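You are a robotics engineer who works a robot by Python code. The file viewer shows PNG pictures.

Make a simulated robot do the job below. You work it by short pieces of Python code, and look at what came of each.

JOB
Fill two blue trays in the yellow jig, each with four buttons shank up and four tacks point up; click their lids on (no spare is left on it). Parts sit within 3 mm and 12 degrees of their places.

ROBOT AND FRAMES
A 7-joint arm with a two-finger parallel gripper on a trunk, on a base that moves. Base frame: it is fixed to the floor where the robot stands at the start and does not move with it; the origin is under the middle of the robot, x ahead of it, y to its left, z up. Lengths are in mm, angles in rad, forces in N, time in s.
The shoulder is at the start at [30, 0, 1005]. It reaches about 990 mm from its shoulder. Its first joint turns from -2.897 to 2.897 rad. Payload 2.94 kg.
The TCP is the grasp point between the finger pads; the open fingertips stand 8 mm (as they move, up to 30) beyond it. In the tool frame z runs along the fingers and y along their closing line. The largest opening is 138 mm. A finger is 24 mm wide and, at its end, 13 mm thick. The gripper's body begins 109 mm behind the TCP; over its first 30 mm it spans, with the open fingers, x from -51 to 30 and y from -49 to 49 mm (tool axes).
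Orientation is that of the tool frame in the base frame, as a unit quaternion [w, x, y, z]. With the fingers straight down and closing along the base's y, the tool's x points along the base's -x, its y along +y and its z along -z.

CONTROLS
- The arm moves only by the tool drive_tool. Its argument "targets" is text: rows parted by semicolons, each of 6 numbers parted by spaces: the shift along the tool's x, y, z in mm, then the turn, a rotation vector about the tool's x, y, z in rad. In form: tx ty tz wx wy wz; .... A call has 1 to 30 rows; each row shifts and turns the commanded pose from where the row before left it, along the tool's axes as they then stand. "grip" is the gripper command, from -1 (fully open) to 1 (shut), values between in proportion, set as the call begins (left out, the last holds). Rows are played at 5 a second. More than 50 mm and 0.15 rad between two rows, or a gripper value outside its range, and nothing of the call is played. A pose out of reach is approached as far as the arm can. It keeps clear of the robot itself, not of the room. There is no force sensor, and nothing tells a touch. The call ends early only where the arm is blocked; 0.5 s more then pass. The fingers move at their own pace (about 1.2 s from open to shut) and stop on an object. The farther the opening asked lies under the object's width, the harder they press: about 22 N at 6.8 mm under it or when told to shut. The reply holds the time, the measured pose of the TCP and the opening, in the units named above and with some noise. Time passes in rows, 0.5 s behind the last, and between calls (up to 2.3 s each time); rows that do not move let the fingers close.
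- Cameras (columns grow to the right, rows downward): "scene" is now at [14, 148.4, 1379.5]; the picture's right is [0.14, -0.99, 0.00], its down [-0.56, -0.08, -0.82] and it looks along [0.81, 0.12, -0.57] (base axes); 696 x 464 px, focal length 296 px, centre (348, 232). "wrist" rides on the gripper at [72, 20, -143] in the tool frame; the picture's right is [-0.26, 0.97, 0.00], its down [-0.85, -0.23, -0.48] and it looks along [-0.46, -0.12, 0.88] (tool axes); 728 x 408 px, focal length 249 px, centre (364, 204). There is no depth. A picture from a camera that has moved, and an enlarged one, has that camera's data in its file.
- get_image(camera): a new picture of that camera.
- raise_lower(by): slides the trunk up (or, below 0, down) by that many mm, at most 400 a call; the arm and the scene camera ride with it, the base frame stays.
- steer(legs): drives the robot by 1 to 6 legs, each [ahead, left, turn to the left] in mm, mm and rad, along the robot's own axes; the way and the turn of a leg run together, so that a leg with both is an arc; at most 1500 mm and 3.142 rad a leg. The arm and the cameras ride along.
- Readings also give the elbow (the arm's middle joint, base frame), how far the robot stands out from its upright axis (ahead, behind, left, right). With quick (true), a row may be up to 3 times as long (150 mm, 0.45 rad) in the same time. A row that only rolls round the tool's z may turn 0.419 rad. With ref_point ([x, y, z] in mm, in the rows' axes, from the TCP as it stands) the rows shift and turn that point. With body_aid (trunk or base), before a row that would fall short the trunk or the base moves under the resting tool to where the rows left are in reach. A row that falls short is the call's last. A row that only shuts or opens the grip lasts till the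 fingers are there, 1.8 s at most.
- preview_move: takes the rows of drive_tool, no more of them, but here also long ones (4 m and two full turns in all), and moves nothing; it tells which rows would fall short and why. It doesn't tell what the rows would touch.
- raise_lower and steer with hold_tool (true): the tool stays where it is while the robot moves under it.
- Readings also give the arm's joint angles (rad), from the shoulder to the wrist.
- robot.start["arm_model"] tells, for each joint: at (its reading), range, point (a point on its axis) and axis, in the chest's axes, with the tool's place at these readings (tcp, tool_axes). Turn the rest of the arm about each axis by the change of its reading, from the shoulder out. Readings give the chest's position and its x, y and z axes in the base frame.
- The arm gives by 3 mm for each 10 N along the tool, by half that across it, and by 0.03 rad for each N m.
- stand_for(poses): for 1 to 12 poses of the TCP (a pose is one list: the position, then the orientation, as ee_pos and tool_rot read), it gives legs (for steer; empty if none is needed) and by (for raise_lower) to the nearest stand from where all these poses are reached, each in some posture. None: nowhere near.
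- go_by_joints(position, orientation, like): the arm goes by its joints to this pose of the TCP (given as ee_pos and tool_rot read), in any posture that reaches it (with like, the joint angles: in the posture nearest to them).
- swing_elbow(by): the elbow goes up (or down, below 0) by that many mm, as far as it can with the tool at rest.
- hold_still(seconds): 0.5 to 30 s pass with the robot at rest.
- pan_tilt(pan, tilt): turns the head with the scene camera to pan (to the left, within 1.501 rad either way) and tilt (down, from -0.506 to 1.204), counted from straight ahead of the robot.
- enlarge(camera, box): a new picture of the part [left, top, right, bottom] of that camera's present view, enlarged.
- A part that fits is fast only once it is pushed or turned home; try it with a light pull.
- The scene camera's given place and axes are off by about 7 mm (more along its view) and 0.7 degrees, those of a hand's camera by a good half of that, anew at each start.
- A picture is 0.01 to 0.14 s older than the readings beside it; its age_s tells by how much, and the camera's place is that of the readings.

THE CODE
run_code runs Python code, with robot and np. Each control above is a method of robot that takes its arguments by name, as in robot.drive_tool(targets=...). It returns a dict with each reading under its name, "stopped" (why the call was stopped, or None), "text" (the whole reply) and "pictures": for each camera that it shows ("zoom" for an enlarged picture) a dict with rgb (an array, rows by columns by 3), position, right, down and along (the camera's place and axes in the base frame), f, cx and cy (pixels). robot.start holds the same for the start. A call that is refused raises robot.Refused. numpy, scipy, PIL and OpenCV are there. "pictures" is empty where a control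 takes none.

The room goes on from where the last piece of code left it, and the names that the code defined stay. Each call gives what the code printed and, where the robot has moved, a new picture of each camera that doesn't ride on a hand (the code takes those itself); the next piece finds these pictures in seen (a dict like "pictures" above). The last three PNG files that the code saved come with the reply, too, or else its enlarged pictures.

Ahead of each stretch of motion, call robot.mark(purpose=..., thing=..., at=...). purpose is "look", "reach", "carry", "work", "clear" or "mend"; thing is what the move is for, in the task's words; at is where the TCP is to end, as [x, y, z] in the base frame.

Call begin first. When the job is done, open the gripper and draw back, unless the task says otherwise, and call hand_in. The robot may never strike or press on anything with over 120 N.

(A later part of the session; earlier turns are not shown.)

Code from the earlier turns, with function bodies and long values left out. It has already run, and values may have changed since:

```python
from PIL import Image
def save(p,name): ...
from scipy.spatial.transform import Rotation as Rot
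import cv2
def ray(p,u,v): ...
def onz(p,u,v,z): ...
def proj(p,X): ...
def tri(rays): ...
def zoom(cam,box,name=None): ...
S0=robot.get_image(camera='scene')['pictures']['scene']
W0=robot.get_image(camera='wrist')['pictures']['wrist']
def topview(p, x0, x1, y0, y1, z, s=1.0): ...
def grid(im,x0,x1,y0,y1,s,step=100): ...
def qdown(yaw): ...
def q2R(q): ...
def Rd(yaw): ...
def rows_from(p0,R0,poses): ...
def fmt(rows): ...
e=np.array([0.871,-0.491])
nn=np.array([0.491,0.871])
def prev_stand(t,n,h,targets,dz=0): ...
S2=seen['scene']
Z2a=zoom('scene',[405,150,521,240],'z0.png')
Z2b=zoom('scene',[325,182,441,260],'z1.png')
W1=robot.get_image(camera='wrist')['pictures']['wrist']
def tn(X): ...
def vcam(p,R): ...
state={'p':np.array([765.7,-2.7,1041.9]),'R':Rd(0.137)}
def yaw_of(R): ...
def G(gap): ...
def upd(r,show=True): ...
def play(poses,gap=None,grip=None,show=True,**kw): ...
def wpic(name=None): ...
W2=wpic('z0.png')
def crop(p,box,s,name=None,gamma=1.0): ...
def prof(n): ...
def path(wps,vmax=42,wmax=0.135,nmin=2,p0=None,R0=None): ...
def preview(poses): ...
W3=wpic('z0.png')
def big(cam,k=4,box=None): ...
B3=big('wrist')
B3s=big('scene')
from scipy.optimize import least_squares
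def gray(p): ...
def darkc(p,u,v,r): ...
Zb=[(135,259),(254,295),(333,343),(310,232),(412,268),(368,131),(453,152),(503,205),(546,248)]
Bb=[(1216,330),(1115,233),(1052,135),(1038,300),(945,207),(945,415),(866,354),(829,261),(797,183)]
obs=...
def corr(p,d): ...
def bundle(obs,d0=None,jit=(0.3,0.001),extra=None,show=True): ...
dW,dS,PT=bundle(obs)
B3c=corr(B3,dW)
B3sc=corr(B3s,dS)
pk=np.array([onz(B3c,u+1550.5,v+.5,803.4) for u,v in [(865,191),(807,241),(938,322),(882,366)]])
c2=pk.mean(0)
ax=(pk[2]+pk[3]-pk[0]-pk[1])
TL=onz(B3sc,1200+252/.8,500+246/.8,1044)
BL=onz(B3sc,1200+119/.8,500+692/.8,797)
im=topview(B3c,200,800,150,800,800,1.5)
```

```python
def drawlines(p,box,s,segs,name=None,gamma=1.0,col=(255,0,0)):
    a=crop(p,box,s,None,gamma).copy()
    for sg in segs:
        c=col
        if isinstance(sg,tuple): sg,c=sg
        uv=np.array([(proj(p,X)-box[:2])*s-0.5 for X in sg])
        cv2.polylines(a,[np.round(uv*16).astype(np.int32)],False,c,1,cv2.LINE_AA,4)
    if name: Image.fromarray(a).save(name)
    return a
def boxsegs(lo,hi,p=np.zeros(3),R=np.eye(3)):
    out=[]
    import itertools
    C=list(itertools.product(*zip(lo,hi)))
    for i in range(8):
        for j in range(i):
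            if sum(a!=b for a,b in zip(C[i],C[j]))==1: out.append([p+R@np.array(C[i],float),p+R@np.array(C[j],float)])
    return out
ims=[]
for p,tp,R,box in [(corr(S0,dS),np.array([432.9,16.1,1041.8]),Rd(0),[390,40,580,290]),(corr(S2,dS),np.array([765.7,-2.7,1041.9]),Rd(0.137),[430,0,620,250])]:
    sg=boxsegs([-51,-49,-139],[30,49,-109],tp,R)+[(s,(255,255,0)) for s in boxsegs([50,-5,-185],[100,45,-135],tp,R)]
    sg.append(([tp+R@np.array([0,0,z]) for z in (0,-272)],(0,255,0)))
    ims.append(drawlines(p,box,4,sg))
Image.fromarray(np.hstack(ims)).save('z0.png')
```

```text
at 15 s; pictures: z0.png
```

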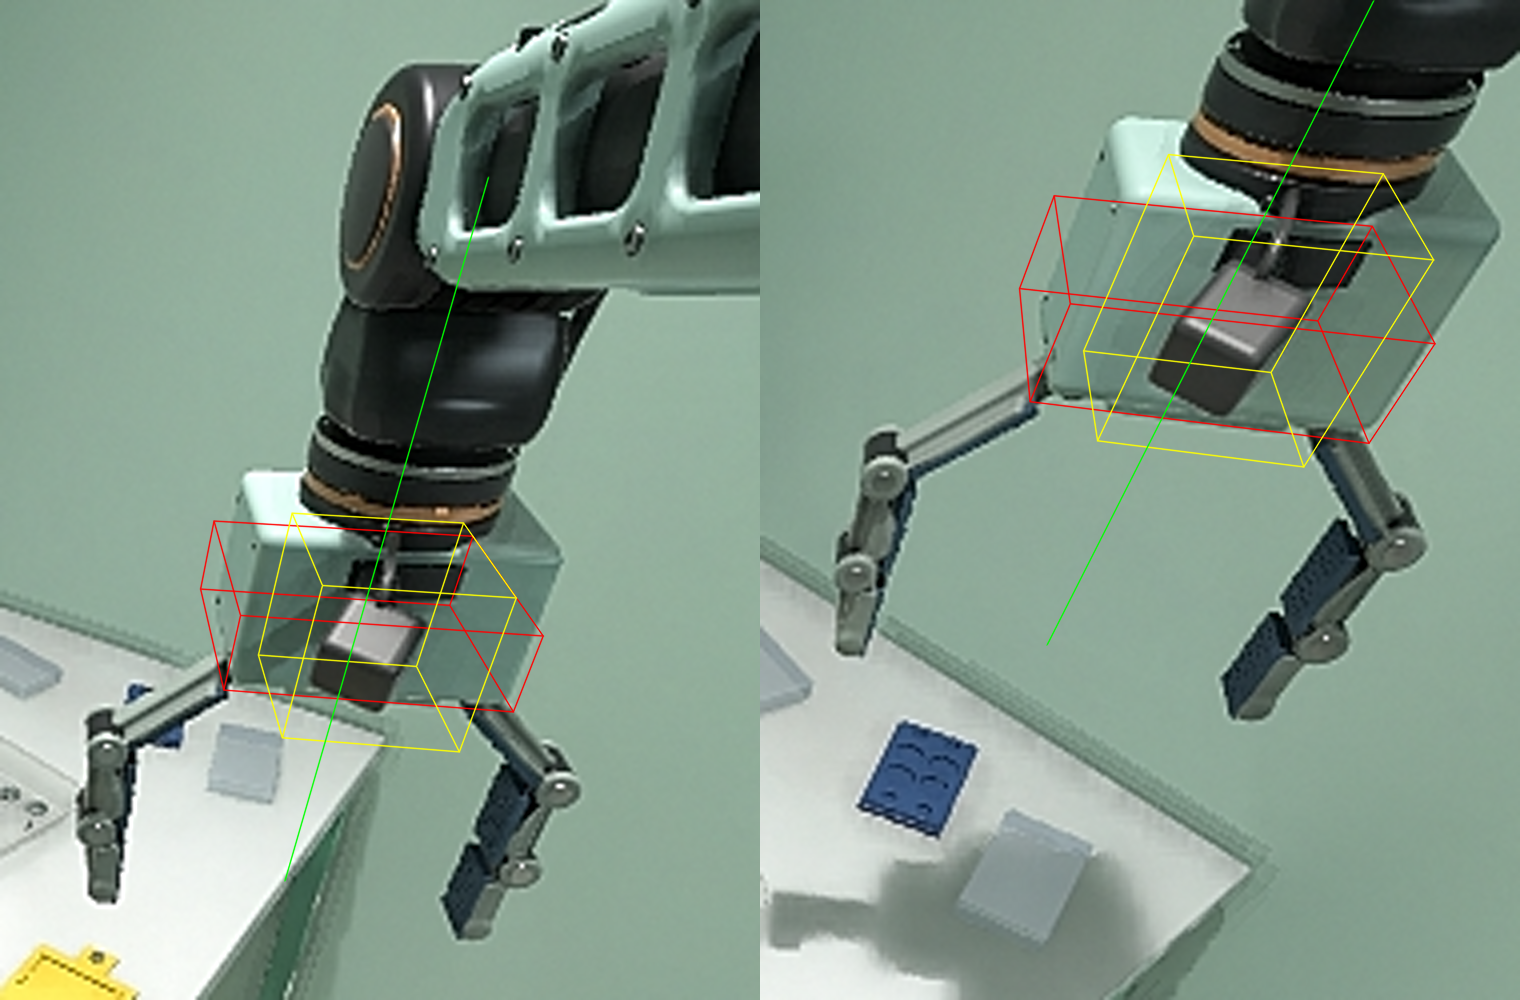

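```python
F1=zoom('wrist',[260,170,381,238],'z0.png'); F2=zoom('wrist',[385,145,506,213],'z1.png')
camR=B3['tR'].T@np.stack([B3['right'],B3['down'],B3['along']],1); camp=B3['tR'].T@(B3['position']-B3['tp']); print(camR.round(4).tolist(),camp)
W0t=Rd(0).T@np.stack([W0['right'],W0['down'],W0['along']],1); print(W0t.round(4).tolist(),Rd(0).T@(W0['position']-[432.9,16.1,1041.8]))
a=crop(W0,[225,195,305,275],8); b=crop(W0,[450,140,530,220],8); Image.fromarray(np.hstack([a,b])).save('z2.png')
print({k:F1[k] for k in('f','cx','cy')},{k:F2[k] for k in('f','cx','cy')})
```

```text
[[-0.2652, -0.8474, -0.46], [0.9643, -0.2327, -0.1272], [0.0007, -0.4773, 0.8787]] [  73.62   20.48 -142.14]
[[-0.2618, -0.8494, -0.4583], [0.9651, -0.2305, -0.124], [-0.0003, -0.4748, 0.8802]] [  72.7   20.  -142.7]
{'f': 1493.4, 'cx': 625.0, 'cy': 204.0} {'f': 1493.4, 'cx': -125.0, 'cy': 354.0}
at 15 s; pictures: z0.png, z1.png, z2.png
```

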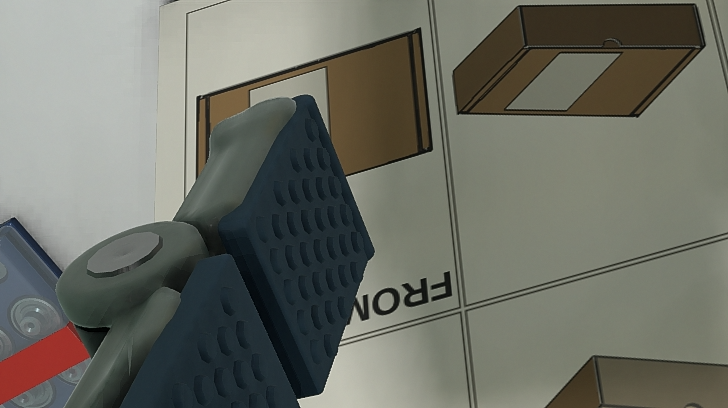

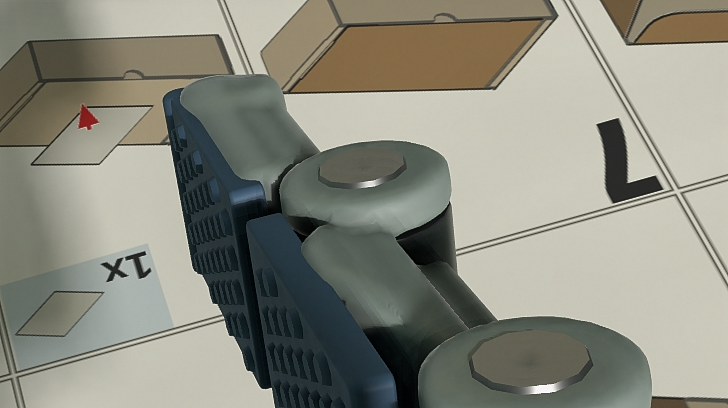

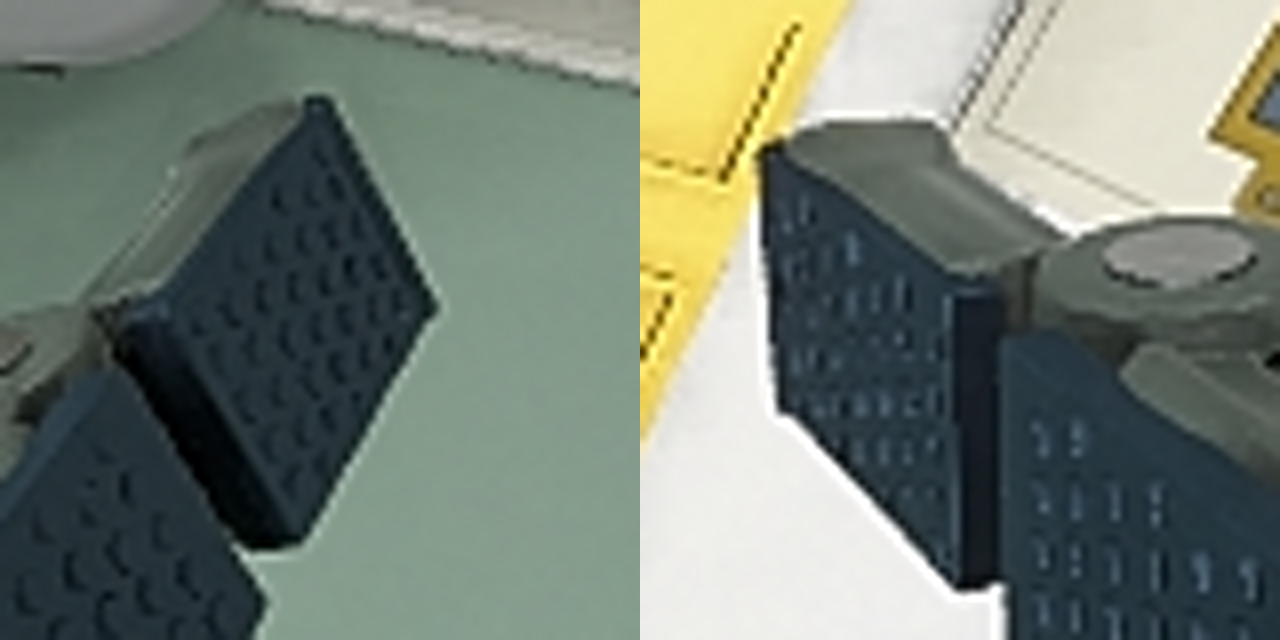

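```python
camR0=np.array([[-0.263,-0.8486,-0.459],[0.9648,-0.2313,-0.1251],[0,-0.4758,0.8796]]); U,_,Vt=np.linalg.svd(camR0); camR0=U@Vt; camp0=np.array([72.4,19.9,-142.6])
def toolcam(p,d):
    q=dict(p); q.update(position=camp0,right=camR0[:,0],down=camR0[:,1],along=camR0[:,2]); return corr(q,d)
def onplane(p,u,v,ax,val):
    o,d=ray(p,u,v); return o+d*(val-o[ax])/d[ax]
for d in (np.zeros(6),dW):
    print('d',d)
    for F,y,pts in [(F1,-38.1,[(313,97),(375,254),(245,222),(320,394)]),(F2,38.1,[(163,92),(192,268),(231,195),(262,385)]),
                    (W0,-69,[(225+330/8,195+97/8),(225+440/8,195+307/8),(225+170/8,195+320/8),(225+303/8,195+543/8)]),(W0,69,[(450+117/8,140+150/8),(450+137/8,140+410/8),(450+312/8,140+290/8),(450+315/8,140+588/8)])]:
        T=toolcam(F,d); print(y,[onplane(T,u,v,1,y).round(1).tolist() for u,v in pts],[onplane(T,u,v,0,x).round(1).tolist() for (u,v),x in zip(pts,(12,-12,12,-12))])
```

```text
d [0. 0. 0. 0. 0. 0.]
-38.1 [[8.2, -38.1, 28.3], [-15.0, -38.1, 27.6], [9.9, -38.1, -6.9], [-12.3, -38.1, -7.5]] [[12.0, -34.7, 18.2], [-12.0, -36.1, 21.8], [12.0, -36.2, -11.4], [-12.0, -37.9, -7.9]]
38.1 [[7.7, 38.1, 30.0], [-18.8, 38.1, 34.9], [11.8, 38.1, -11.9], [-10.2, 38.1, -10.8]] [[12.0, 36.9, 18.6], [-12.0, 36.7, 21.7], [12.0, 38.0, -12.3], [-12.0, 38.5, -7.9]]
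-69 [[8.1, -69.0, 10.6], [-15.1, -69.0, 10.5], [8.3, -69.0, -23.1], [-13.6, -69.0, -23.3]] [[12.0, -63.7, 1.4], [-12.0, -65.9, 5.1], [12.0, -63.8, -30.1], [-12.0, -67.4, -25.5]]
69 [[6.7, 69.0, 11.9], [-17.5, 69.0, 12.3], [9.1, 69.0, -23.7], [-14.6, 69.0, -22.5]] [[12.0, 65.0, -0.7], [-12.0, 66.0, 2.9], [12.0, 66.8, -29.1], [-12.0, 67.5, -26.1]]
d [-2.12 -2.46 -3.18  0.    0.   -0.  ]
-38.1 [[13.5, -38.1, 23.6], [-9.3, -38.1, 23.1], [15.1, -38.1, -10.9], [-6.7, -38.1, -11.3]] [[12.0, -39.5, 27.7], [-12.0, -39.9, 28.3], [12.0, -41.0, -4.0], [-12.0, -41.7, -2.9]]
38.1 [[8.4, 38.1, 38.4], [-19.3, 38.1, 43.0], [12.7, 38.1, -6.0], [-10.2, 38.1, -5.3]] [[12.0, 37.1, 28.7], [-12.0, 36.6, 28.6], [12.0, 38.3, -4.6], [-12.0, 38.5, -2.5]]
-69 [[13.0, -69.0, 7.2], [-10.1, -69.0, 7.3], [13.0, -69.0, -26.1], [-8.6, -69.0, -26.2]] [[12.0, -70.3, 9.5], [-12.0, -71.0, 10.7], [12.0, -70.4, -24.2], [-12.0, -72.5, -21.5]]
69 [[9.7, 69.0, 13.7], [-14.9, 69.0, 13.9], [12.2, 69.0, -22.8], [-11.9, 69.0, -21.6]] [[12.0, 67.3, 8.2], [-12.0, 67.4, 9.0], [12.0, 69.1, -22.4], [-12.0, 69.0, -21.5]]
at 15 s; pictures: none, as the robot has not moved
```

```python
def tipz(gap): return 30-60+np.sqrt(60**2-(gap/2-22.6)**2)
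def boxpts(lo,hi,step=10):
    g=[np.linspace(a,b,max(2,int(np.ceil((b-a)/step))+1)) for a,b in zip(lo,hi)]
    P=np.stack(np.meshgrid(*g,indexing='ij'),-1).reshape(-1,3)
    return P[((P==np.array(lo))|(P==np.array(hi))).any(1)]
def handpts(gap,held=None):
    h=gap/2; tz=tipz(gap); P=[]
    for s in(1,-1):
        for lo,hi in [((-12,h,tz-30),(12,h+13,tz)),((-16,h,tz-90),(16,h+33,tz-25)),((-16,10,-109),(16,max(h+25,45),tz-85))]:
            Q=boxpts(lo,hi); Q[:,1]*=s; P.append(Q)
    P.append(boxpts((-53,-52,-180),(32,52,-109),15)); P.append(boxpts((32,-3,-180),(97,43,-128)))
    a=np.linspace(0,2*np.pi,16,endpoint=False)
    for z,rr in [(-190,42),(-210,48),(-230,52),(-250,58),(-272,62),(-300,55)]: P.append(np.c_[rr*np.cos(a),rr*np.sin(a),np.full(16,z)])
    if held is not None: P.append(boxpts((-45,-27,tz-held),(45,27,tz+1)))
    return np.vstack(P)
def rectdist(P,o,a,b):
    ua=a/np.linalg.norm(a); b=b-(b@ua)*ua; ub=b/np.linalg.norm(b); D=P-o
    return np.linalg.norm(D-np.outer(np.clip(D@ua,0,np.linalg.norm(a)),ua)-np.outer(np.clip(D@ub,0,np.linalg.norm(b)),ub),axis=1)
def W3d(t,n,z): return np.r_[t*e+n*nn,z]
OBST={'card1':(PT['c1BR'],BL-PT['c1BR'],PT['c1TR']-PT['c1BR'],5),
      'card2':(PT['c2BR'],np.array([537.5,493.2,800])-PT['c2BR'],PT['c2TL']-np.array([537.5,493.2,800]),5),
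      'wallR':(W3d(945,0,700),W3d(0,900,0),np.array([0,0,900.]),0),'wallB':(W3d(-300,880,700),W3d(1300,0,0),np.array([0,0,900.]),0),
      'spool':(np.array([481.,643,795]),np.array([0,0,28.]),np.array([.1,0,0]),16),
      'gus':(W3d(90,612,795),W3d(0,-75,185),W3d(0,-5,-2),4),'gus2':(W3d(300,606,795),W3d(0,-75,185),W3d(0,-5,-2),4)}
def clearance(poses,gap,held=None,show=True):
    H=handpts(gap,held); out={}
    for i,(p,R) in enumerate(poses):
        P=p+H@R.T
        for k,(o,a,b,th) in OBST.items():
            d=rectdist(P,o,a,b); j=d.argmin()
            if k not in out or d[j]-th<out[k][0]: out[k]=(round(d[j]-th),i,H[j].round().tolist())
    if show: print({k:v for k,v in out.items() if v[0]<80})
    return out
ps=path([([610,460,1060],Rd(1.25)),([470,575,990],Rd(1.53)),([424,590,930],Rd(1.573)),([422.6,588,890],Rd(1.573))])
clearance(ps,76); 
ps2=path([([422.6,561,826],Rd(1.573))],vmax=15,p0=ps[-1][0],R0=ps[-1][1]); clearance(ps2,76)
preview(ps+ps2)
```

```text
{'card1': (31, 12, [97.0, 43.0, -154.0]), 'card2': (31, 7, [-12.0, -51.0, 28.0]), 'wallB': (77, 8, [-53.0, -52.0, -180.0]), 'spool': (42, 12, [-12.0, -51.0, 28.0])}
{'card1': (21, 2, [97.0, 43.0, -180.0]), 'card2': (59, 4, [16.0, -71.0, -16.0]), 'spool': (40, 1, [-12.0, -51.0, 28.0]), 'gus': (38, 4, [97.0, 43.0, -128.0])}
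18 rows: every row is in reach
at 15 s; pictures: scene
```

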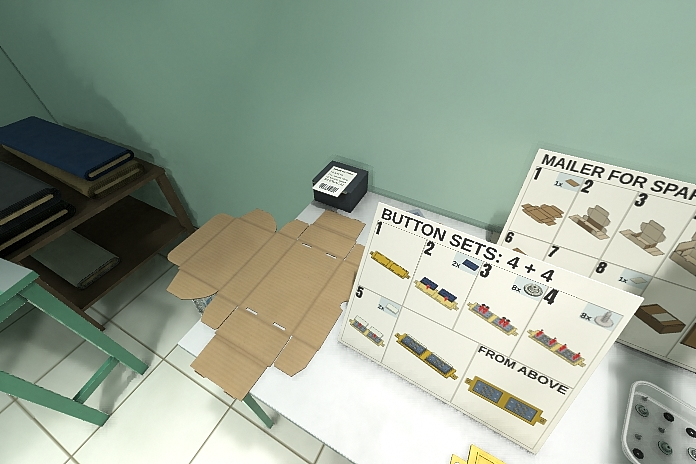

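```python
ps=path([([600,445,1070],Rd(1.25)),([460,566,1000],Rd(1.53)),([423,590,935],Rd(1.573)),([422.6,588,890],Rd(1.573))])
clearance(ps,76)
robot.mark(purpose='reach',thing='blue tray behind the card',at=[422.6,561,824])
r=play(ps); print(r['elbow'])
B4=big('wrist'); crop(B4,[0,0,2912,1632],0.5,'z0.png'); crop(B4,[1000,300,2000,1100],1,'z1.png');
```

```text
{'card1': (31, 12, [97.0, 43.0, -154.0]), 'card2': (51, 8, [-16.0, -71.0, 3.0]), 'spool': (42, 12, [-12.0, -51.0, 28.0])}
t 18.0 pos [422.2, 587.7, 890.8] yaw 1.5736 tilt [0.0042, -0.0042] gap 76.2 q [-1.197, 0.991, 0.433, 0.763, -0.363, 1.445, 0.058] chest [339.5, -79.2, 1004.5]  
[428.6, 240.8, 1177.4]
at 18 s; pictures: scene, z0.png, z1.png
```

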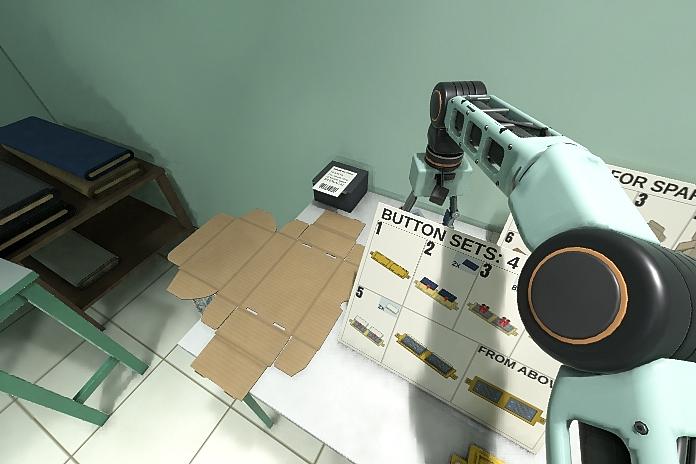

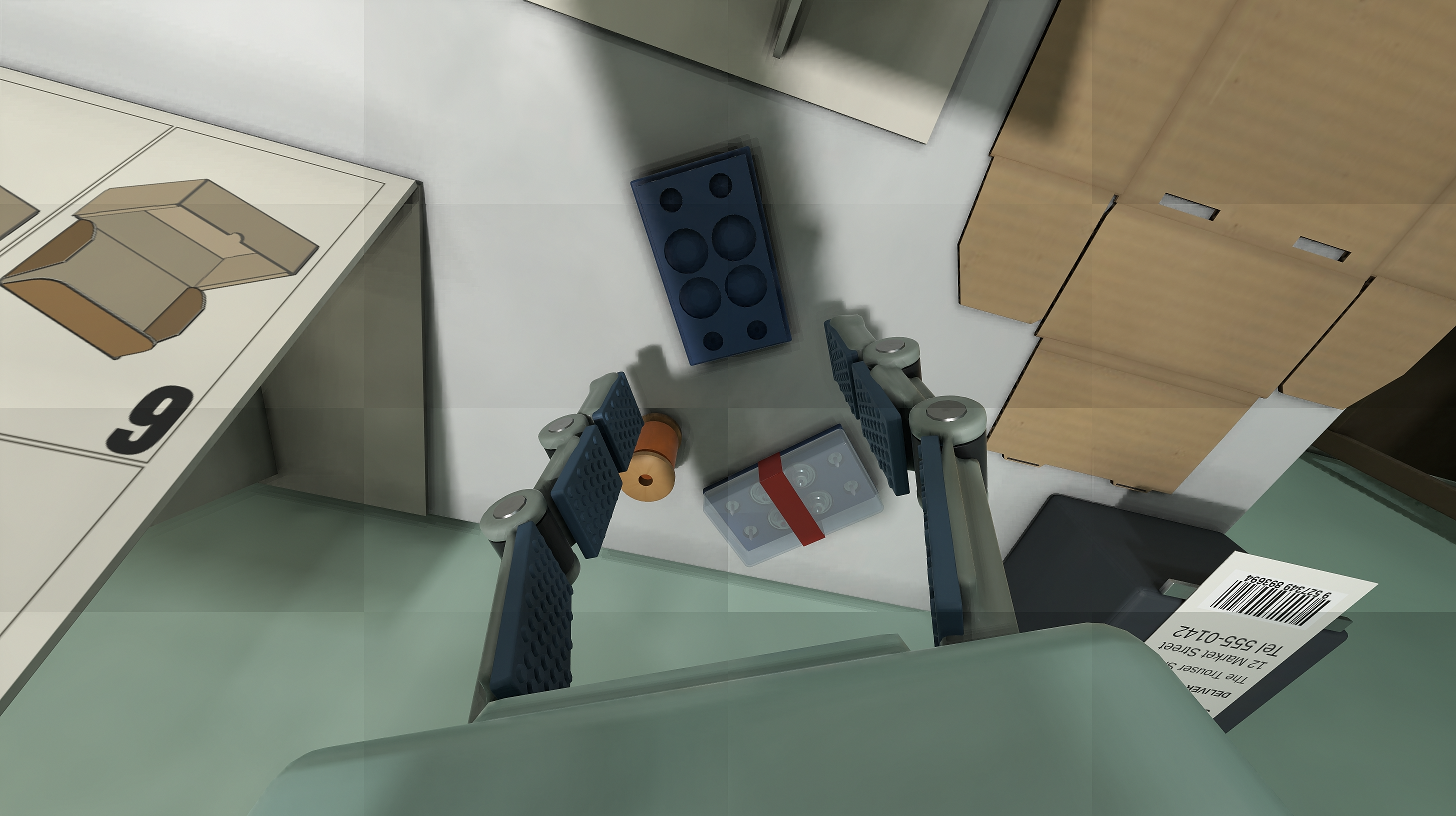

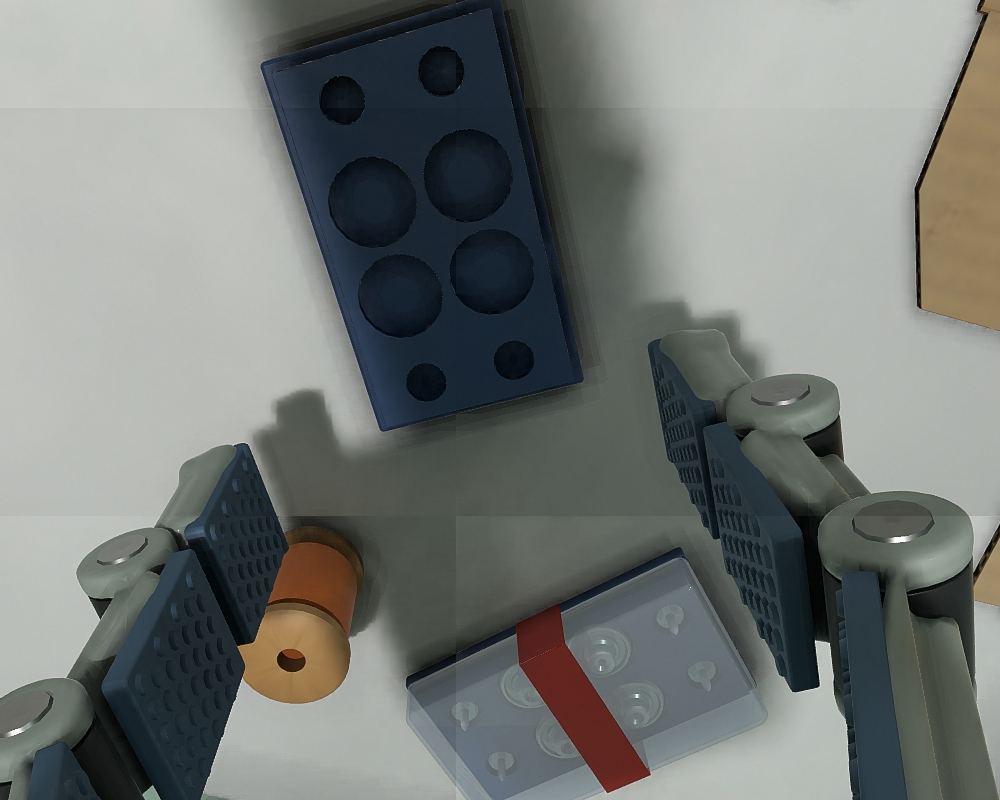

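```python
from scipy.ndimage import map_coordinates, gaussian_filter
def projN(p,X):
    D=np.asarray(X,float)-p['position']; z=D@p['along']
    return np.stack([p['cx']+p['f']*(D@p['right'])/z,p['cy']+p['f']*(D@p['down'])/z],-1)
def gsm(p,sig=0.8,ch=None):
    k=('_g',sig,ch)
    rgb=p['rgb']
    if id(rgb) not in _gc or _gc[id(rgb)][0] is not rgb: _gc[id(rgb)]=(rgb,{})
    d=_gc[id(rgb)][1]
    if k not in d:
        a=np.asarray(rgb).astype(np.float32); a=a.mean(2) if ch is None else a@np.array(ch,np.float32)
        d[k]=gaussian_filter(a,sig)
    if len(_gc)>12: _gc.pop(next(iter(_gc)))
    return d[k]
_gc={}
def edgefit(p,model,x0,ws=(8,4,2.5),pol=0,sig=0.8,ch=None,prior=None,minG=0.6):
    """model(x)->(P,T): points and tangents. pol=+1: brighter on the right of the tangent"""
    g=gsm(p,sig,ch); x=np.array(x0,float)
    for w in ws:
        P,T=model(x); uv=projN(p,P); t=projN(p,P+0.05*T)-uv; t/=np.linalg.norm(t,axis=1)[:,None]; n=np.c_[-t[:,1],t[:,0]]
        s=np.arange(-w-0.5,w+0.51,0.25); pr=0
        for a in(-1.5,0,1.5):
            Q=uv[:,None,:]+s[None,:,None]*n[:,None,:]+a*t[:,None,:]
            pr=pr+map_coordinates(g,[Q[...,1]-0.5,Q[...,0]-0.5],order=1,mode='nearest')/3
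        gr=(pr[:,4:]-pr[:,:-4]); sc=s[2:-2]
        gg=np.abs(gr) if np.isscalar(pol) and pol==0 else gr*np.reshape(pol,(-1,1))
        j=gg.argmax(1); m=gg.max(1); off=sc[j]; ok=(m>minG)&(j>0)&(j<len(sc)-1)
        tg=uv+off[:,None]*n
        def res(x):
            r=((projN(p,model(x)[0])-tg)*n).sum(1)[ok]
            return r if prior is None else np.r_[r,prior(x)]
        so=least_squares(res,x,loss='cauchy',f_scale=0.7); x=so.x
    r=so.fun[:ok.sum()]
    return x,dict(n=int(ok.sum()),N=len(ok),inl=float((np.abs(r)<1).mean()),med=float(np.median(np.abs(r))))
def circ(c,r,n=48,a0=0,a1=2*np.pi):
    a=np.linspace(a0,a1,n,endpoint=False); return np.array(c)+r*np.c_[np.cos(a),np.sin(a),0*a],np.c_[-np.sin(a),np.cos(a),0*a]
def cloop(c,r): P=circ(c,r,60)[0]; return np.vstack([P,P[:1]])
def Rz(a): return Rot.from_euler('z',a).as_matrix()
POCK=[(a,b) for a in(-33,-11,11,33) for b in(-11,11)]
def pockets(p,c,yaw,z):
    out=[]
    for a,b in POCK:
        C=np.r_[c[:2],z]+Rz(yaw)@[a,b,0]; r0=9.9 if abs(a)<20 else 5
        x,q=edgefit(p,lambda x:circ([x[0],x[1],z],x[2]),[C[0],C[1],r0],ws=(6,3,2),prior=lambda x:[(x[2]-r0)/0.3])
        out.append((x,q))
    return out
B4c=corr(B4,dW)
pk=np.array([onz(B4c,u+1000.5,v+300.5,803.4) for u,v in [(441,71),(342,100),(514,360),(426,382)]]); print(pk)
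o4=pockets(B4c,pk.mean(0),np.pi/2,803.4); o3=pockets(B3c,c2,np.pi/2,803.4)
for a,b in zip(o3,o4): print(a[0],round(a[1]['inl'],2),b[0],round(b[1]['inl'],2))
a=drawlines(B4c,[1230,270,1630,760],2,[cloop([x[0],x[1],803.4],x[2]) for x,q in o4],gamma=0.5)
b=drawlines(B3c,[2270,110,2550,430],3,[cloop([x[0],x[1],803.4],x[2]) for x,q in o3],gamma=0.6)
Image.fromarray(np.hstack([a[:960],b])).save('z0.png')
```

```text
[[411.14 526.14 803.4 ]
 [433.22 526.23 803.4 ]
 [410.8  592.59 803.4 ]
 [432.97 592.62 803.4 ]]
[433.73 527.85   4.91] 1.0 [433.3  526.26   4.88] 0.92
[411.74 527.76   4.92] 1.0 [411.22 526.13   4.84] 1.0
[433.66 549.94   9.91] 1.0 [433.27 548.4    9.93] 0.96
[411.64 549.81   9.93] 1.0 [411.07 548.31   9.89] 1.0
[433.55 572.     9.92] 1.0 [433.17 570.51   9.93] 1.0
[411.53 571.92   9.9 ] 1.0 [410.98 570.41   9.89] 0.96
[433.45 594.11   4.92] 1.0 [433.06 592.63   4.92] 1.0
[411.43 594.01   4.92] 1.0 [410.92 592.55   4.91] 1.0
at 18 s; pictures: z0.png
```

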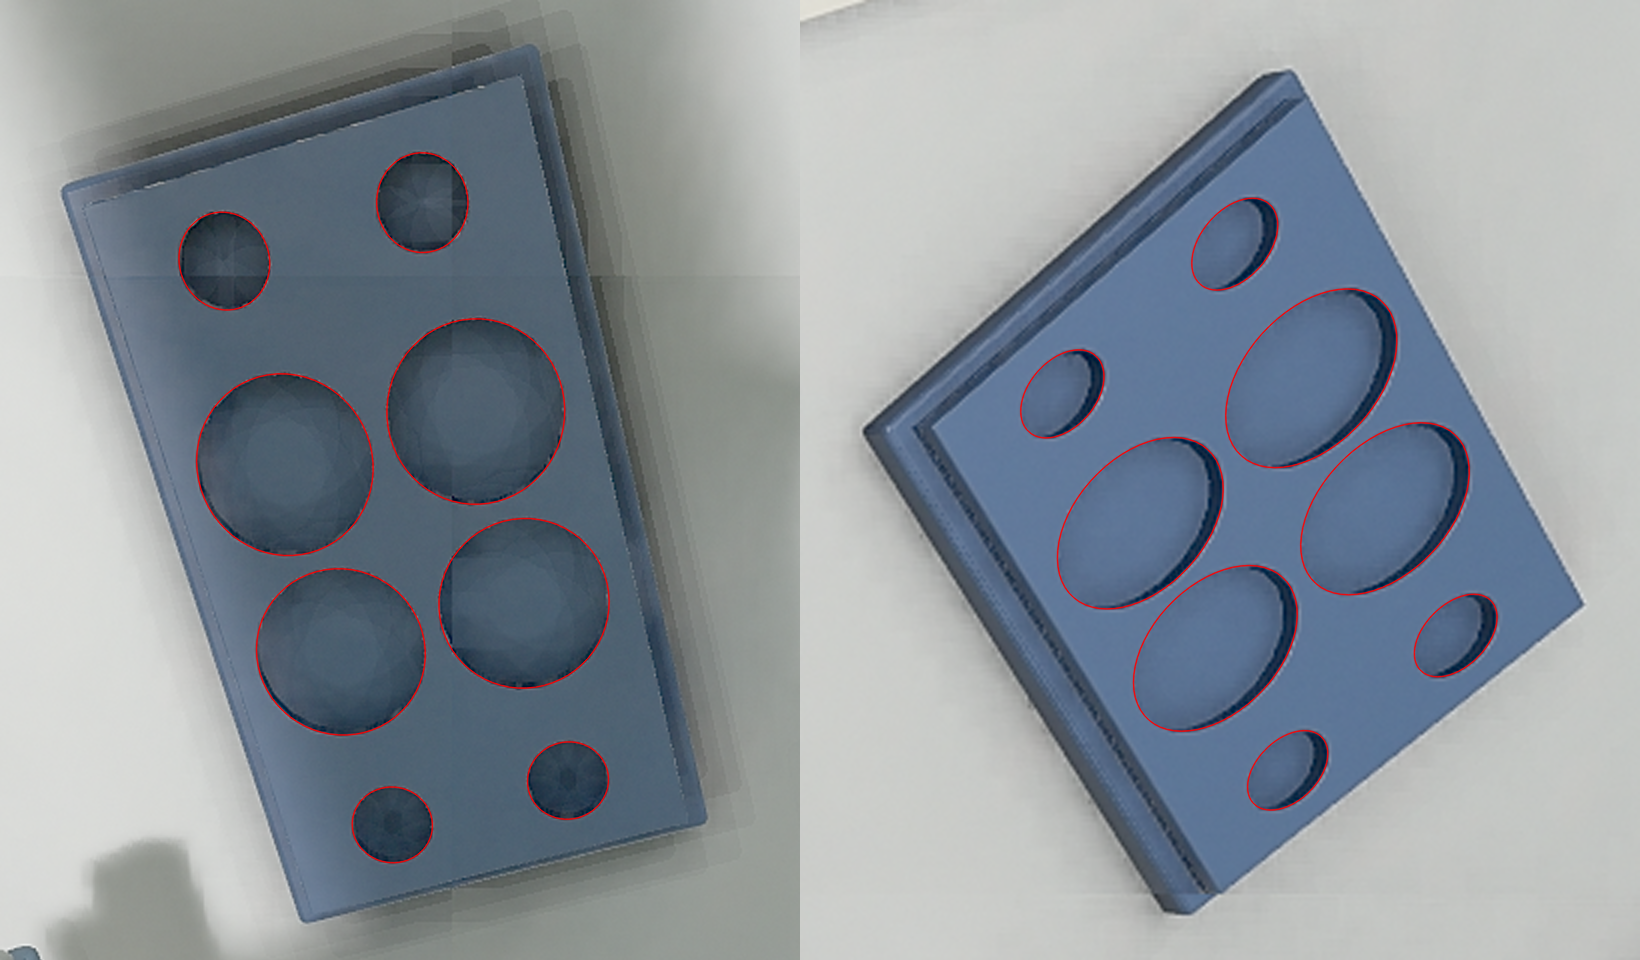

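```python
def addpockets(tag,P,Pc,o,z):
    for i,(x,q) in enumerate(o):
        if q['inl']>0.7:
            uv=proj(Pc,[x[0],x[1],z]); obs.append((f'{tag}{i}',P,'w',uv[0],uv[1],0.4))
addpockets('q',B3,B3c,o3,803.4); addpockets('q',B4,B4c,o4,803.4)
obs+=[('sp',B3,'w',892.5+1550,550.5,1),('sp',B4,'w',1291.5,960.5,1),('c2BL',B3,'w',515+1550,391,2),('c2BL',B4,'w',417*2,181*2,2.5)]
fobs=[(F1,313,97,1,-38.1,'76',3),(F1,375,254,-1,-38.1,'76',3),(F2,163,92,1,38.1,'76',3),(F2,192,268,-1,38.1,'76',3),
      (W0,225+330/8,195+97/8,1,-69,'138',.7),(W0,225+440/8,195+307/8,-1,-69,'138',.7),(W0,450+117/8,140+150/8,1,69,'138',.7),(W0,450+137/8,140+410/8,-1,69,'138',.7)]
def bundle(obs,fobs,jit=(0.35,0.0012),show=True,grids=('q',),pitch=None,shownames=None):
    names=sorted({o[0] for o in obs}); names=[n for n in names if sum(o[0]==n for o in obs)>1]
    obs=[o for o in obs if o[0] in names]
    key=lambda p:tuple(np.round(np.r_[p['position'],p['along']],4))
    views=sorted({key(o[1]) for o in obs}); vi={k:i for i,k in enumerate(views)}
    X0=[tri([ray(o[1],o[3],o[4]) for o in obs if o[0]==n])[0] for n in names]
    nv=len(views); fk=sorted({f[5] for f in fobs}); nf=len(fk)+1
    b=12+nf; x0=np.r_[np.zeros(12),12,[25]*len(fk),np.zeros(6*nv),np.ravel(X0)]
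    ni={n:i for i,n in enumerate(names)}
    groups={}
    for o in obs: groups.setdefault(id(o[1]),[]).append(o)
    groups=[(g[0][1],g[0][2],vi[key(g[0][1])],np.array([ni[o[0]] for o in g]),np.array([o[3:5] for o in g],float),np.array([o[5] for o in g],float)[:,None],g) for g in groups.values()]
    def res(x):
        X=x[b+6*nv:].reshape(-1,3); J=x[b:b+6*nv].reshape(-1,6); out=[]
        for p,k,v,idx,uv,sg,_ in groups:
            out.append(((projN(corr(p,(x[:6] if k=='w' else x[6:12])+J[v]),X[idx])-uv)/sg).ravel())
        tc={}
        for F,u,v,sx,y,k,sg in fobs:
            if id(F) not in tc: tc[id(F)]=toolcam(F,x[:6])
            out.append((proj(tc[id(F)],[sx*x[12],y,x[13+fk.index(k)]])-[u,v])/sg)
        pr=[x[:3]/3.5,x[3:6]/0.007,x[6:9]/7,x[9:12]/0.012,(J[:,:3]/jit[0]).ravel(),(J[:,3:]/jit[1]).ravel(),[(x[12]-11.8)/0.5,(x[13+fk.index('138')]-8)/0.7]]
        for tag in ('b',)+tuple(grids):
            bz=[X[ni[n],2] for n in names if n[:-1]==tag]
            if len(bz)>1: pr.append((np.array(bz)-np.mean(bz))/0.1)
        return np.concatenate(out+pr)
    s=least_squares(res,x0,x_scale='jac',loss='soft_l1',f_scale=2)
    C=np.linalg.inv(s.jac.T@s.jac); sd=np.sqrt(np.diag(C))
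    X=s.x[b+6*nv:].reshape(-1,3)
    if show:
        print('wrist',s.x[:3],np.round(s.x[3:6],4).tolist(),'sd',sd[:3],np.round(sd[3:6],4).tolist()); print('scene',s.x[6:9],np.round(s.x[9:12],4).tolist())
        print('pad half',s.x[12].round(2),dict(zip(fk,zip(s.x[13:b].round(2).tolist(),sd[13:b].round(2).tolist()))))
        oo=[o for g in groups for o in g[6]]; r=s.fun[:2*len(oo)].reshape(-1,2); print('rms',np.sqrt((r**2).mean()),[(o[0],o[2],np.round(q,1).tolist()) for o,q in zip(oo,r) if np.abs(q).max()>2.5])
        print('fres',s.fun[2*len(oo):2*len(oo)+2*len(fobs)].round(1))
        print('jit',np.round(s.x[b:b+6*nv].reshape(-1,6)*[1,1,1,1000,1000,1000],1).tolist())
        for i,n in enumerate(names):
            if shownames is None or n.startswith(shownames): print(n,X[i],sd[b+6*nv+3*i:b+6*nv+3*i+3])
    return s.x[:6],s.x[6:12],{n:X[i] for i,n in enumerate(names)}
dW,dS,PT=bundle(obs,fobs,shownames=('q','p','b1','s'))
Q=np.array([PT[f'q{i}'] for i in range(8)]); print(Q.mean(0),np.linalg.norm(Q[6]-Q[0])/3)
```

```text
wrist [-1.1  -1.89 -4.38] [0.0019, 0.0022, -0.0054] sd [0.31 0.57 0.8 ] [0.0022, 0.0014, 0.0012]
scene [-0.2   0.16 10.97] [-0.0084, -0.0087, -0.0063]
pad half 11.84 {'138': (8.04, 0.69), '76': (26.67, 0.95)}
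rms 0.4051164659458614 []
fres [ 0.2 -0.5  0.4 -0.5 -0.4  1.3  0.5  0.4 -0.3 -0.1 -0.2  0.5  0.1 -0.5
  0.1 -0.6]
jit [[-0.0, -0.0, -0.0, 0.4, -0.2, 0.1], [0.0, 0.0, 0.0, -0.5, 0.1, -0.1], [-0.1, 0.1, 0.1, -0.2, -0.1, -0.1], [-0.0, -0.1, 0.0, 0.8, 0.0, -0.5], [-0.0, -0.1, -0.0, 0.5, -0.0, -0.1], [-0.0, 0.2, -0.1, -1.1, -0.1, 0.5]]
b1 [726.75 249.24 808.27] [0.56 0.56 1.32]
p1 [918.64  14.66 805.21] [1.28 0.87 1.74]
p2 [915.77  -7.11 805.15] [1.27 0.9  1.73]
p3 [984.09   5.52 805.  ] [1.58 1.   1.86]
p4 [981.65 -16.5  804.62] [1.56 1.03 1.84]
q0 [432.06 526.38 805.98] [0.45 0.53 1.16]
q1 [410.11 526.19 805.98] [0.46 0.53 1.17]
q2 [431.94 548.39 805.99] [0.46 0.56 1.16]
q3 [409.9  548.23 805.97] [0.47 0.56 1.17]
q4 [431.76 570.36 805.99] [0.46 0.6  1.16]
q5 [409.73 570.21 805.97] [0.48 0.6  1.17]
q6 [431.59 592.36 805.99] [0.47 0.65 1.17]
q7 [409.59 592.21 805.98] [0.48 0.65 1.17]
s2 [628.74  58.67 800.83] [0.73 0.73 2.74]
sp [477.22 640.12 840.83] [0.52 0.78 1.18]
[420.83 559.29 805.98] 21.994028103012212
at 18 s; pictures: none, as the robot has not moved
```

```python
B3c=corr(B3,dW); B4c=corr(B4,dW)
T2=Q.mean(0); y2=float(np.arctan2(*(Q[6]+Q[7]-Q[0]-Q[1])[[1,0]])); print(T2,y2)
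def seg(a,b,n=30):
    a=np.array(a,float);b=np.array(b,float);u=np.linspace(0,1,n)[:,None]; return a+(b-a)*u,np.tile((b-a)/np.linalg.norm(b-a),(n,1))
def rect(c,yaw,A,B,z): return np.array([np.r_[c[:2],0]+Rz(yaw)@[a*A/2,b*B/2,z] for a,b in[(1,1),(-1,1),(-1,-1),(1,-1),(1,1)]])
sg=[(rect(T2,y2,84,48,806),(255,0,0)),(rect(T2,y2,84,48,802.5),(0,255,0)),(rect(T2,y2,88,52,802.5),(255,255,0)),(rect(T2,y2,88,52,798.5),(255,0,255))]
a=drawlines(B3c,[2280,190,2400,310],8,sg,gamma=0.6); b=drawlines(B4c,[1440,280,1560,400],8,sg,gamma=0.5)
Image.fromarray(np.hstack([a,b])).save('z0.png')
a=drawlines(B3c,[2340,310,2460,430],8,sg,gamma=0.6); b=drawlines(B4c,[1340,630,1460,750],8,sg,gamma=0.5)
Image.fromarray(np.hstack([a,b])).save('z1.png')
```

```text
[420.83 559.29 805.98] 1.5782922095060008
at 18 s; pictures: z0.png, z1.png
```

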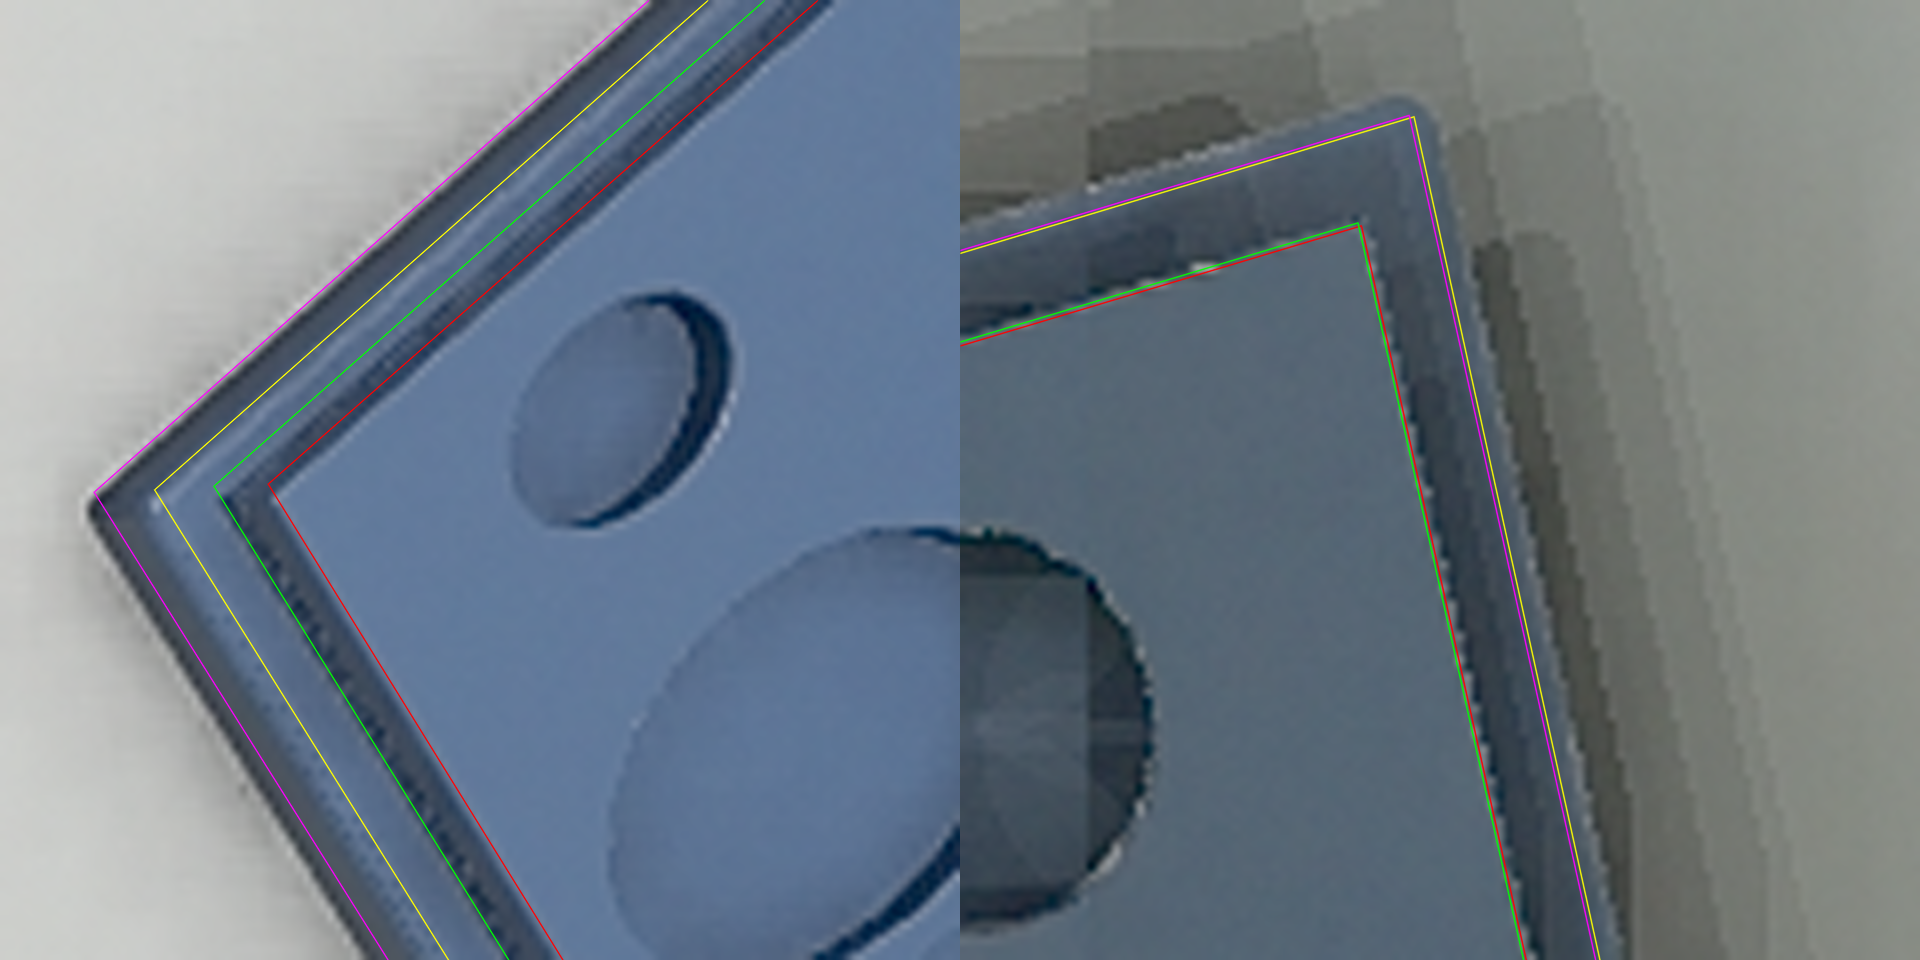

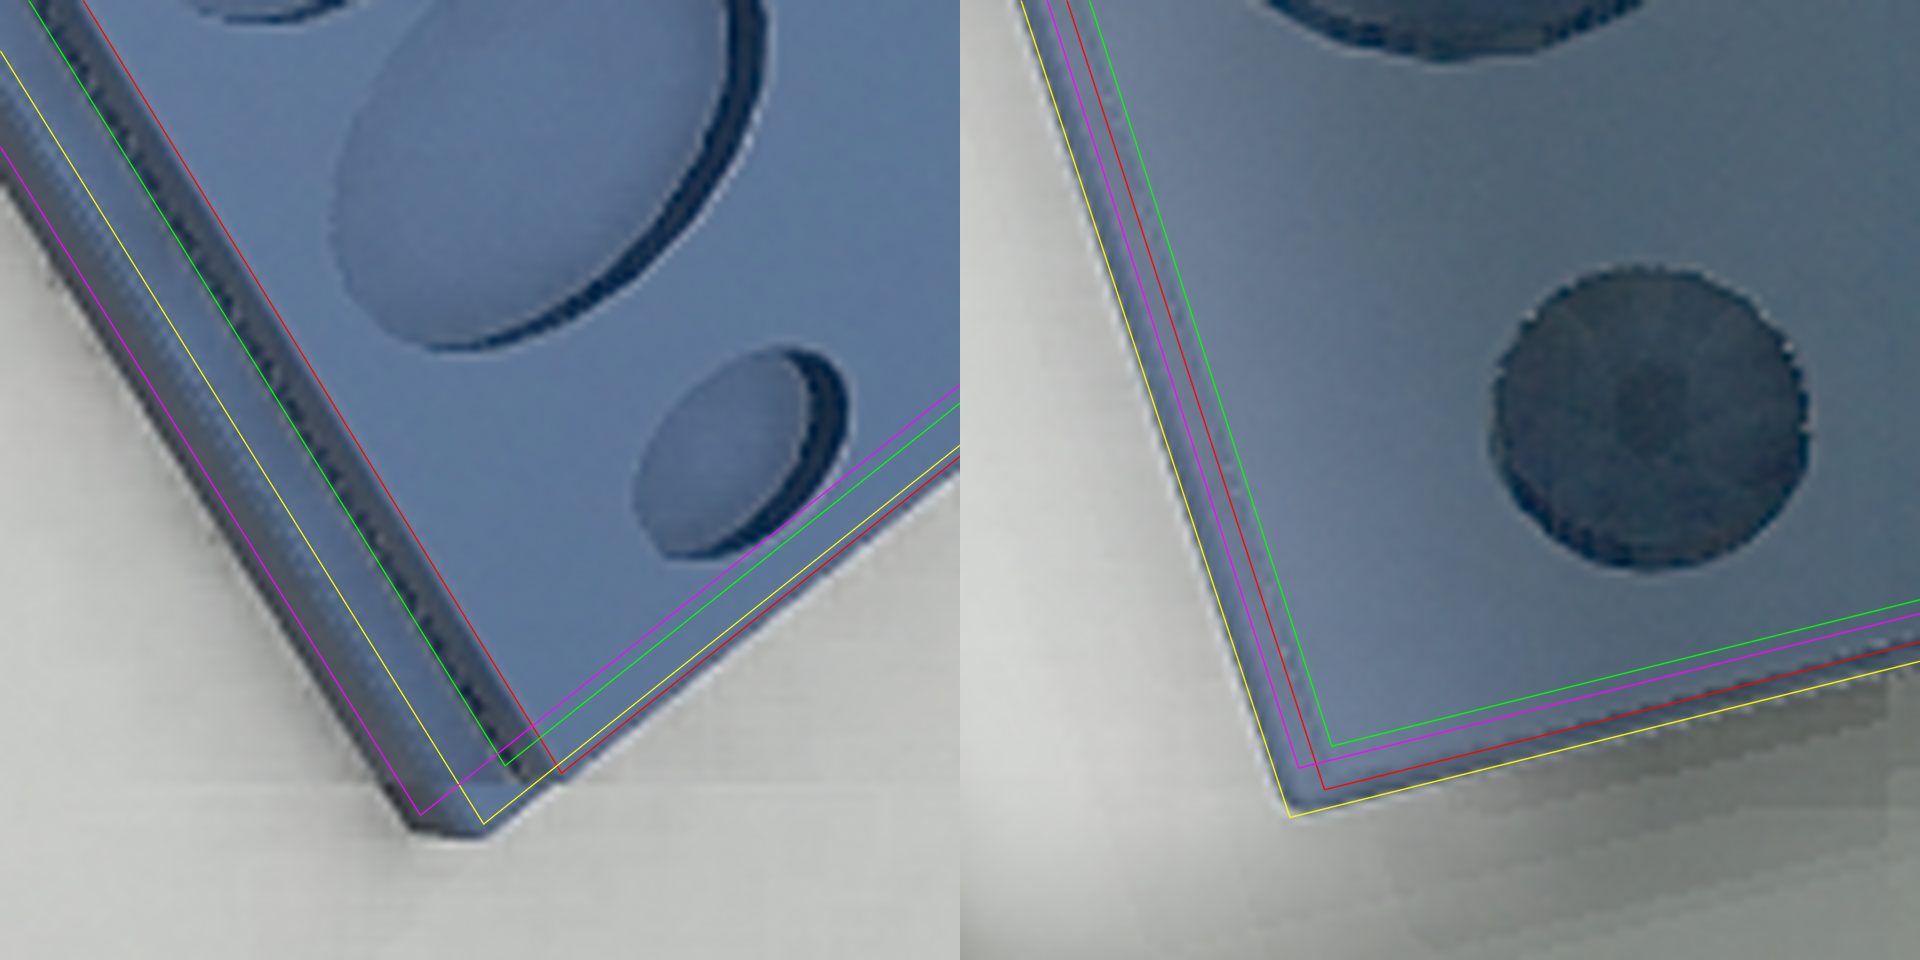

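```python
def tipz(gap): return 30-75+np.sqrt(75**2-(gap/2-16)**2)
ps=path([([421.2,578,852],Rd(1.578)),([420.9,559.5,829.0],Rd(1.578))],vmax=16)
clearance(ps,66); 
robot.mark(purpose='reach',thing='blue tray behind the card',at=[420.9,559.5,829])
r=play(ps,gap=64); print(r['elbow'])
C=zoom('wrist',[270,110,513,246],'z0.png'); Cc=corr(C,dW)
o=pockets(Cc,T2,y2,806); print(np.mean([x[:2] for x,q in o],0),[round(q['inl'],2) for x,q in o],np.linalg.norm(o[6][0][:2]-o[0][0][:2])/3)
```

```text
{'card1': (22, 4, [97.0, 43.0, -180.0]), 'card2': (64, 4, [16.0, -66.0, -6.0]), 'spool': (36, 1, [-12.0, -46.0, 28.0]), 'gus': (37, 4, [97.0, 43.0, -128.0])}
t 19.3 pos [422.3, 560.4, 829.1] yaw 1.5736 tilt [0.0042, -0.0014] gap 64.2 q [-1.14, 0.927, 0.426, 1.075, -0.363, 1.211, 0.103] chest [339.5, -79.1, 1004.5]  
[443.6, 222.9, 1195.0]
[422.01 559.89] [1.0, 1.0, 1.0, 1.0, 1.0, 0.98, 1.0, 1.0] 22.150326995440313
at 19 s; pictures: scene, z0.png
```

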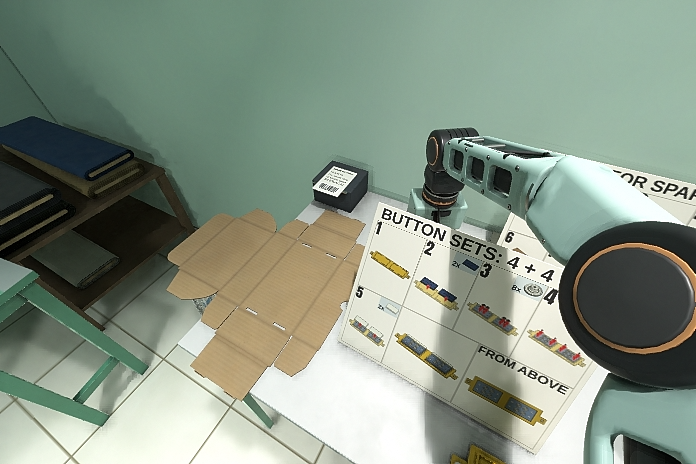

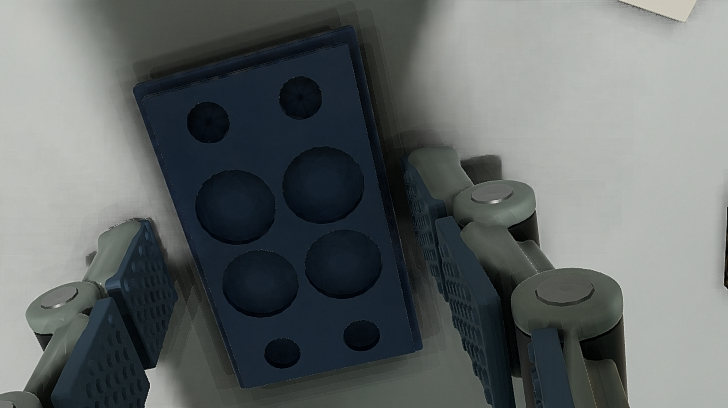

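```python
robot.mark(purpose='reach',thing='blue tray behind the card',at=[421,559.5,829])
r=play([(state['p'],state['R'])],gap=44)
C=zoom('wrist',[270,110,513,246],'z0.png')
def traymodel(x):
    # x: cx,cy,z,yaw,(rx,ry)
    R=Rz(x[3])
    if len(x)>4: R=Rot.from_rotvec([x[4],x[5],0]).as_matrix()@R
    P=[];T=[]
    for a,b in POCK:
        p_,t_=circ([a,b,0],9.87 if abs(a)<20 else 4.88,32 if abs(a)<20 else 24); P.append(p_);T.append(t_)
    return np.vstack(P)@R.T+x[:3],np.vstack(T)@R.T
def flipcam(p,d):
    # camera in the 'upright' tool frame: axes of Rd(0)
    T=toolcam(p,d); F=Rd(0); q=dict(T)
    for k in('position','right','down','along'): q[k]=F@T[k]
    return q
Cf=flipcam(C,dW)
x,q=edgefit(Cf,traymodel,[0,0,-22.5,0],ws=(8,4,2)); print(x,round(x[3],4),q)
x6,q=edgefit(Cf,traymodel,np.r_[x,0,0],ws=(3,2)); print(x6[:3],np.round(x6[3:],4).tolist(),q)
```

```text
t 20.1 pos [421.8, 560.5, 829.3] yaw 1.5736 tilt [0.0028, -0.0028] gap 52.9 q [-1.141, 0.927, 0.426, 1.073, -0.363, 1.211, 0.103] chest [339.5, -79.1, 1004.5]  
[ -0.24  -0.15 -23.53  -0.  ] -0.002 {'n': 224, 'N': 224, 'inl': 0.9955357142857143, 'med': 0.24429089064232795}
[ -0.17  -0.17 -23.7 ] [-0.0015, 0.0019, -0.0033] {'n': 224, 'N': 224, 'inl': 0.9821428571428571, 'med': 0.22140554750195507}
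at 20 s; pictures: scene, z0.png
```

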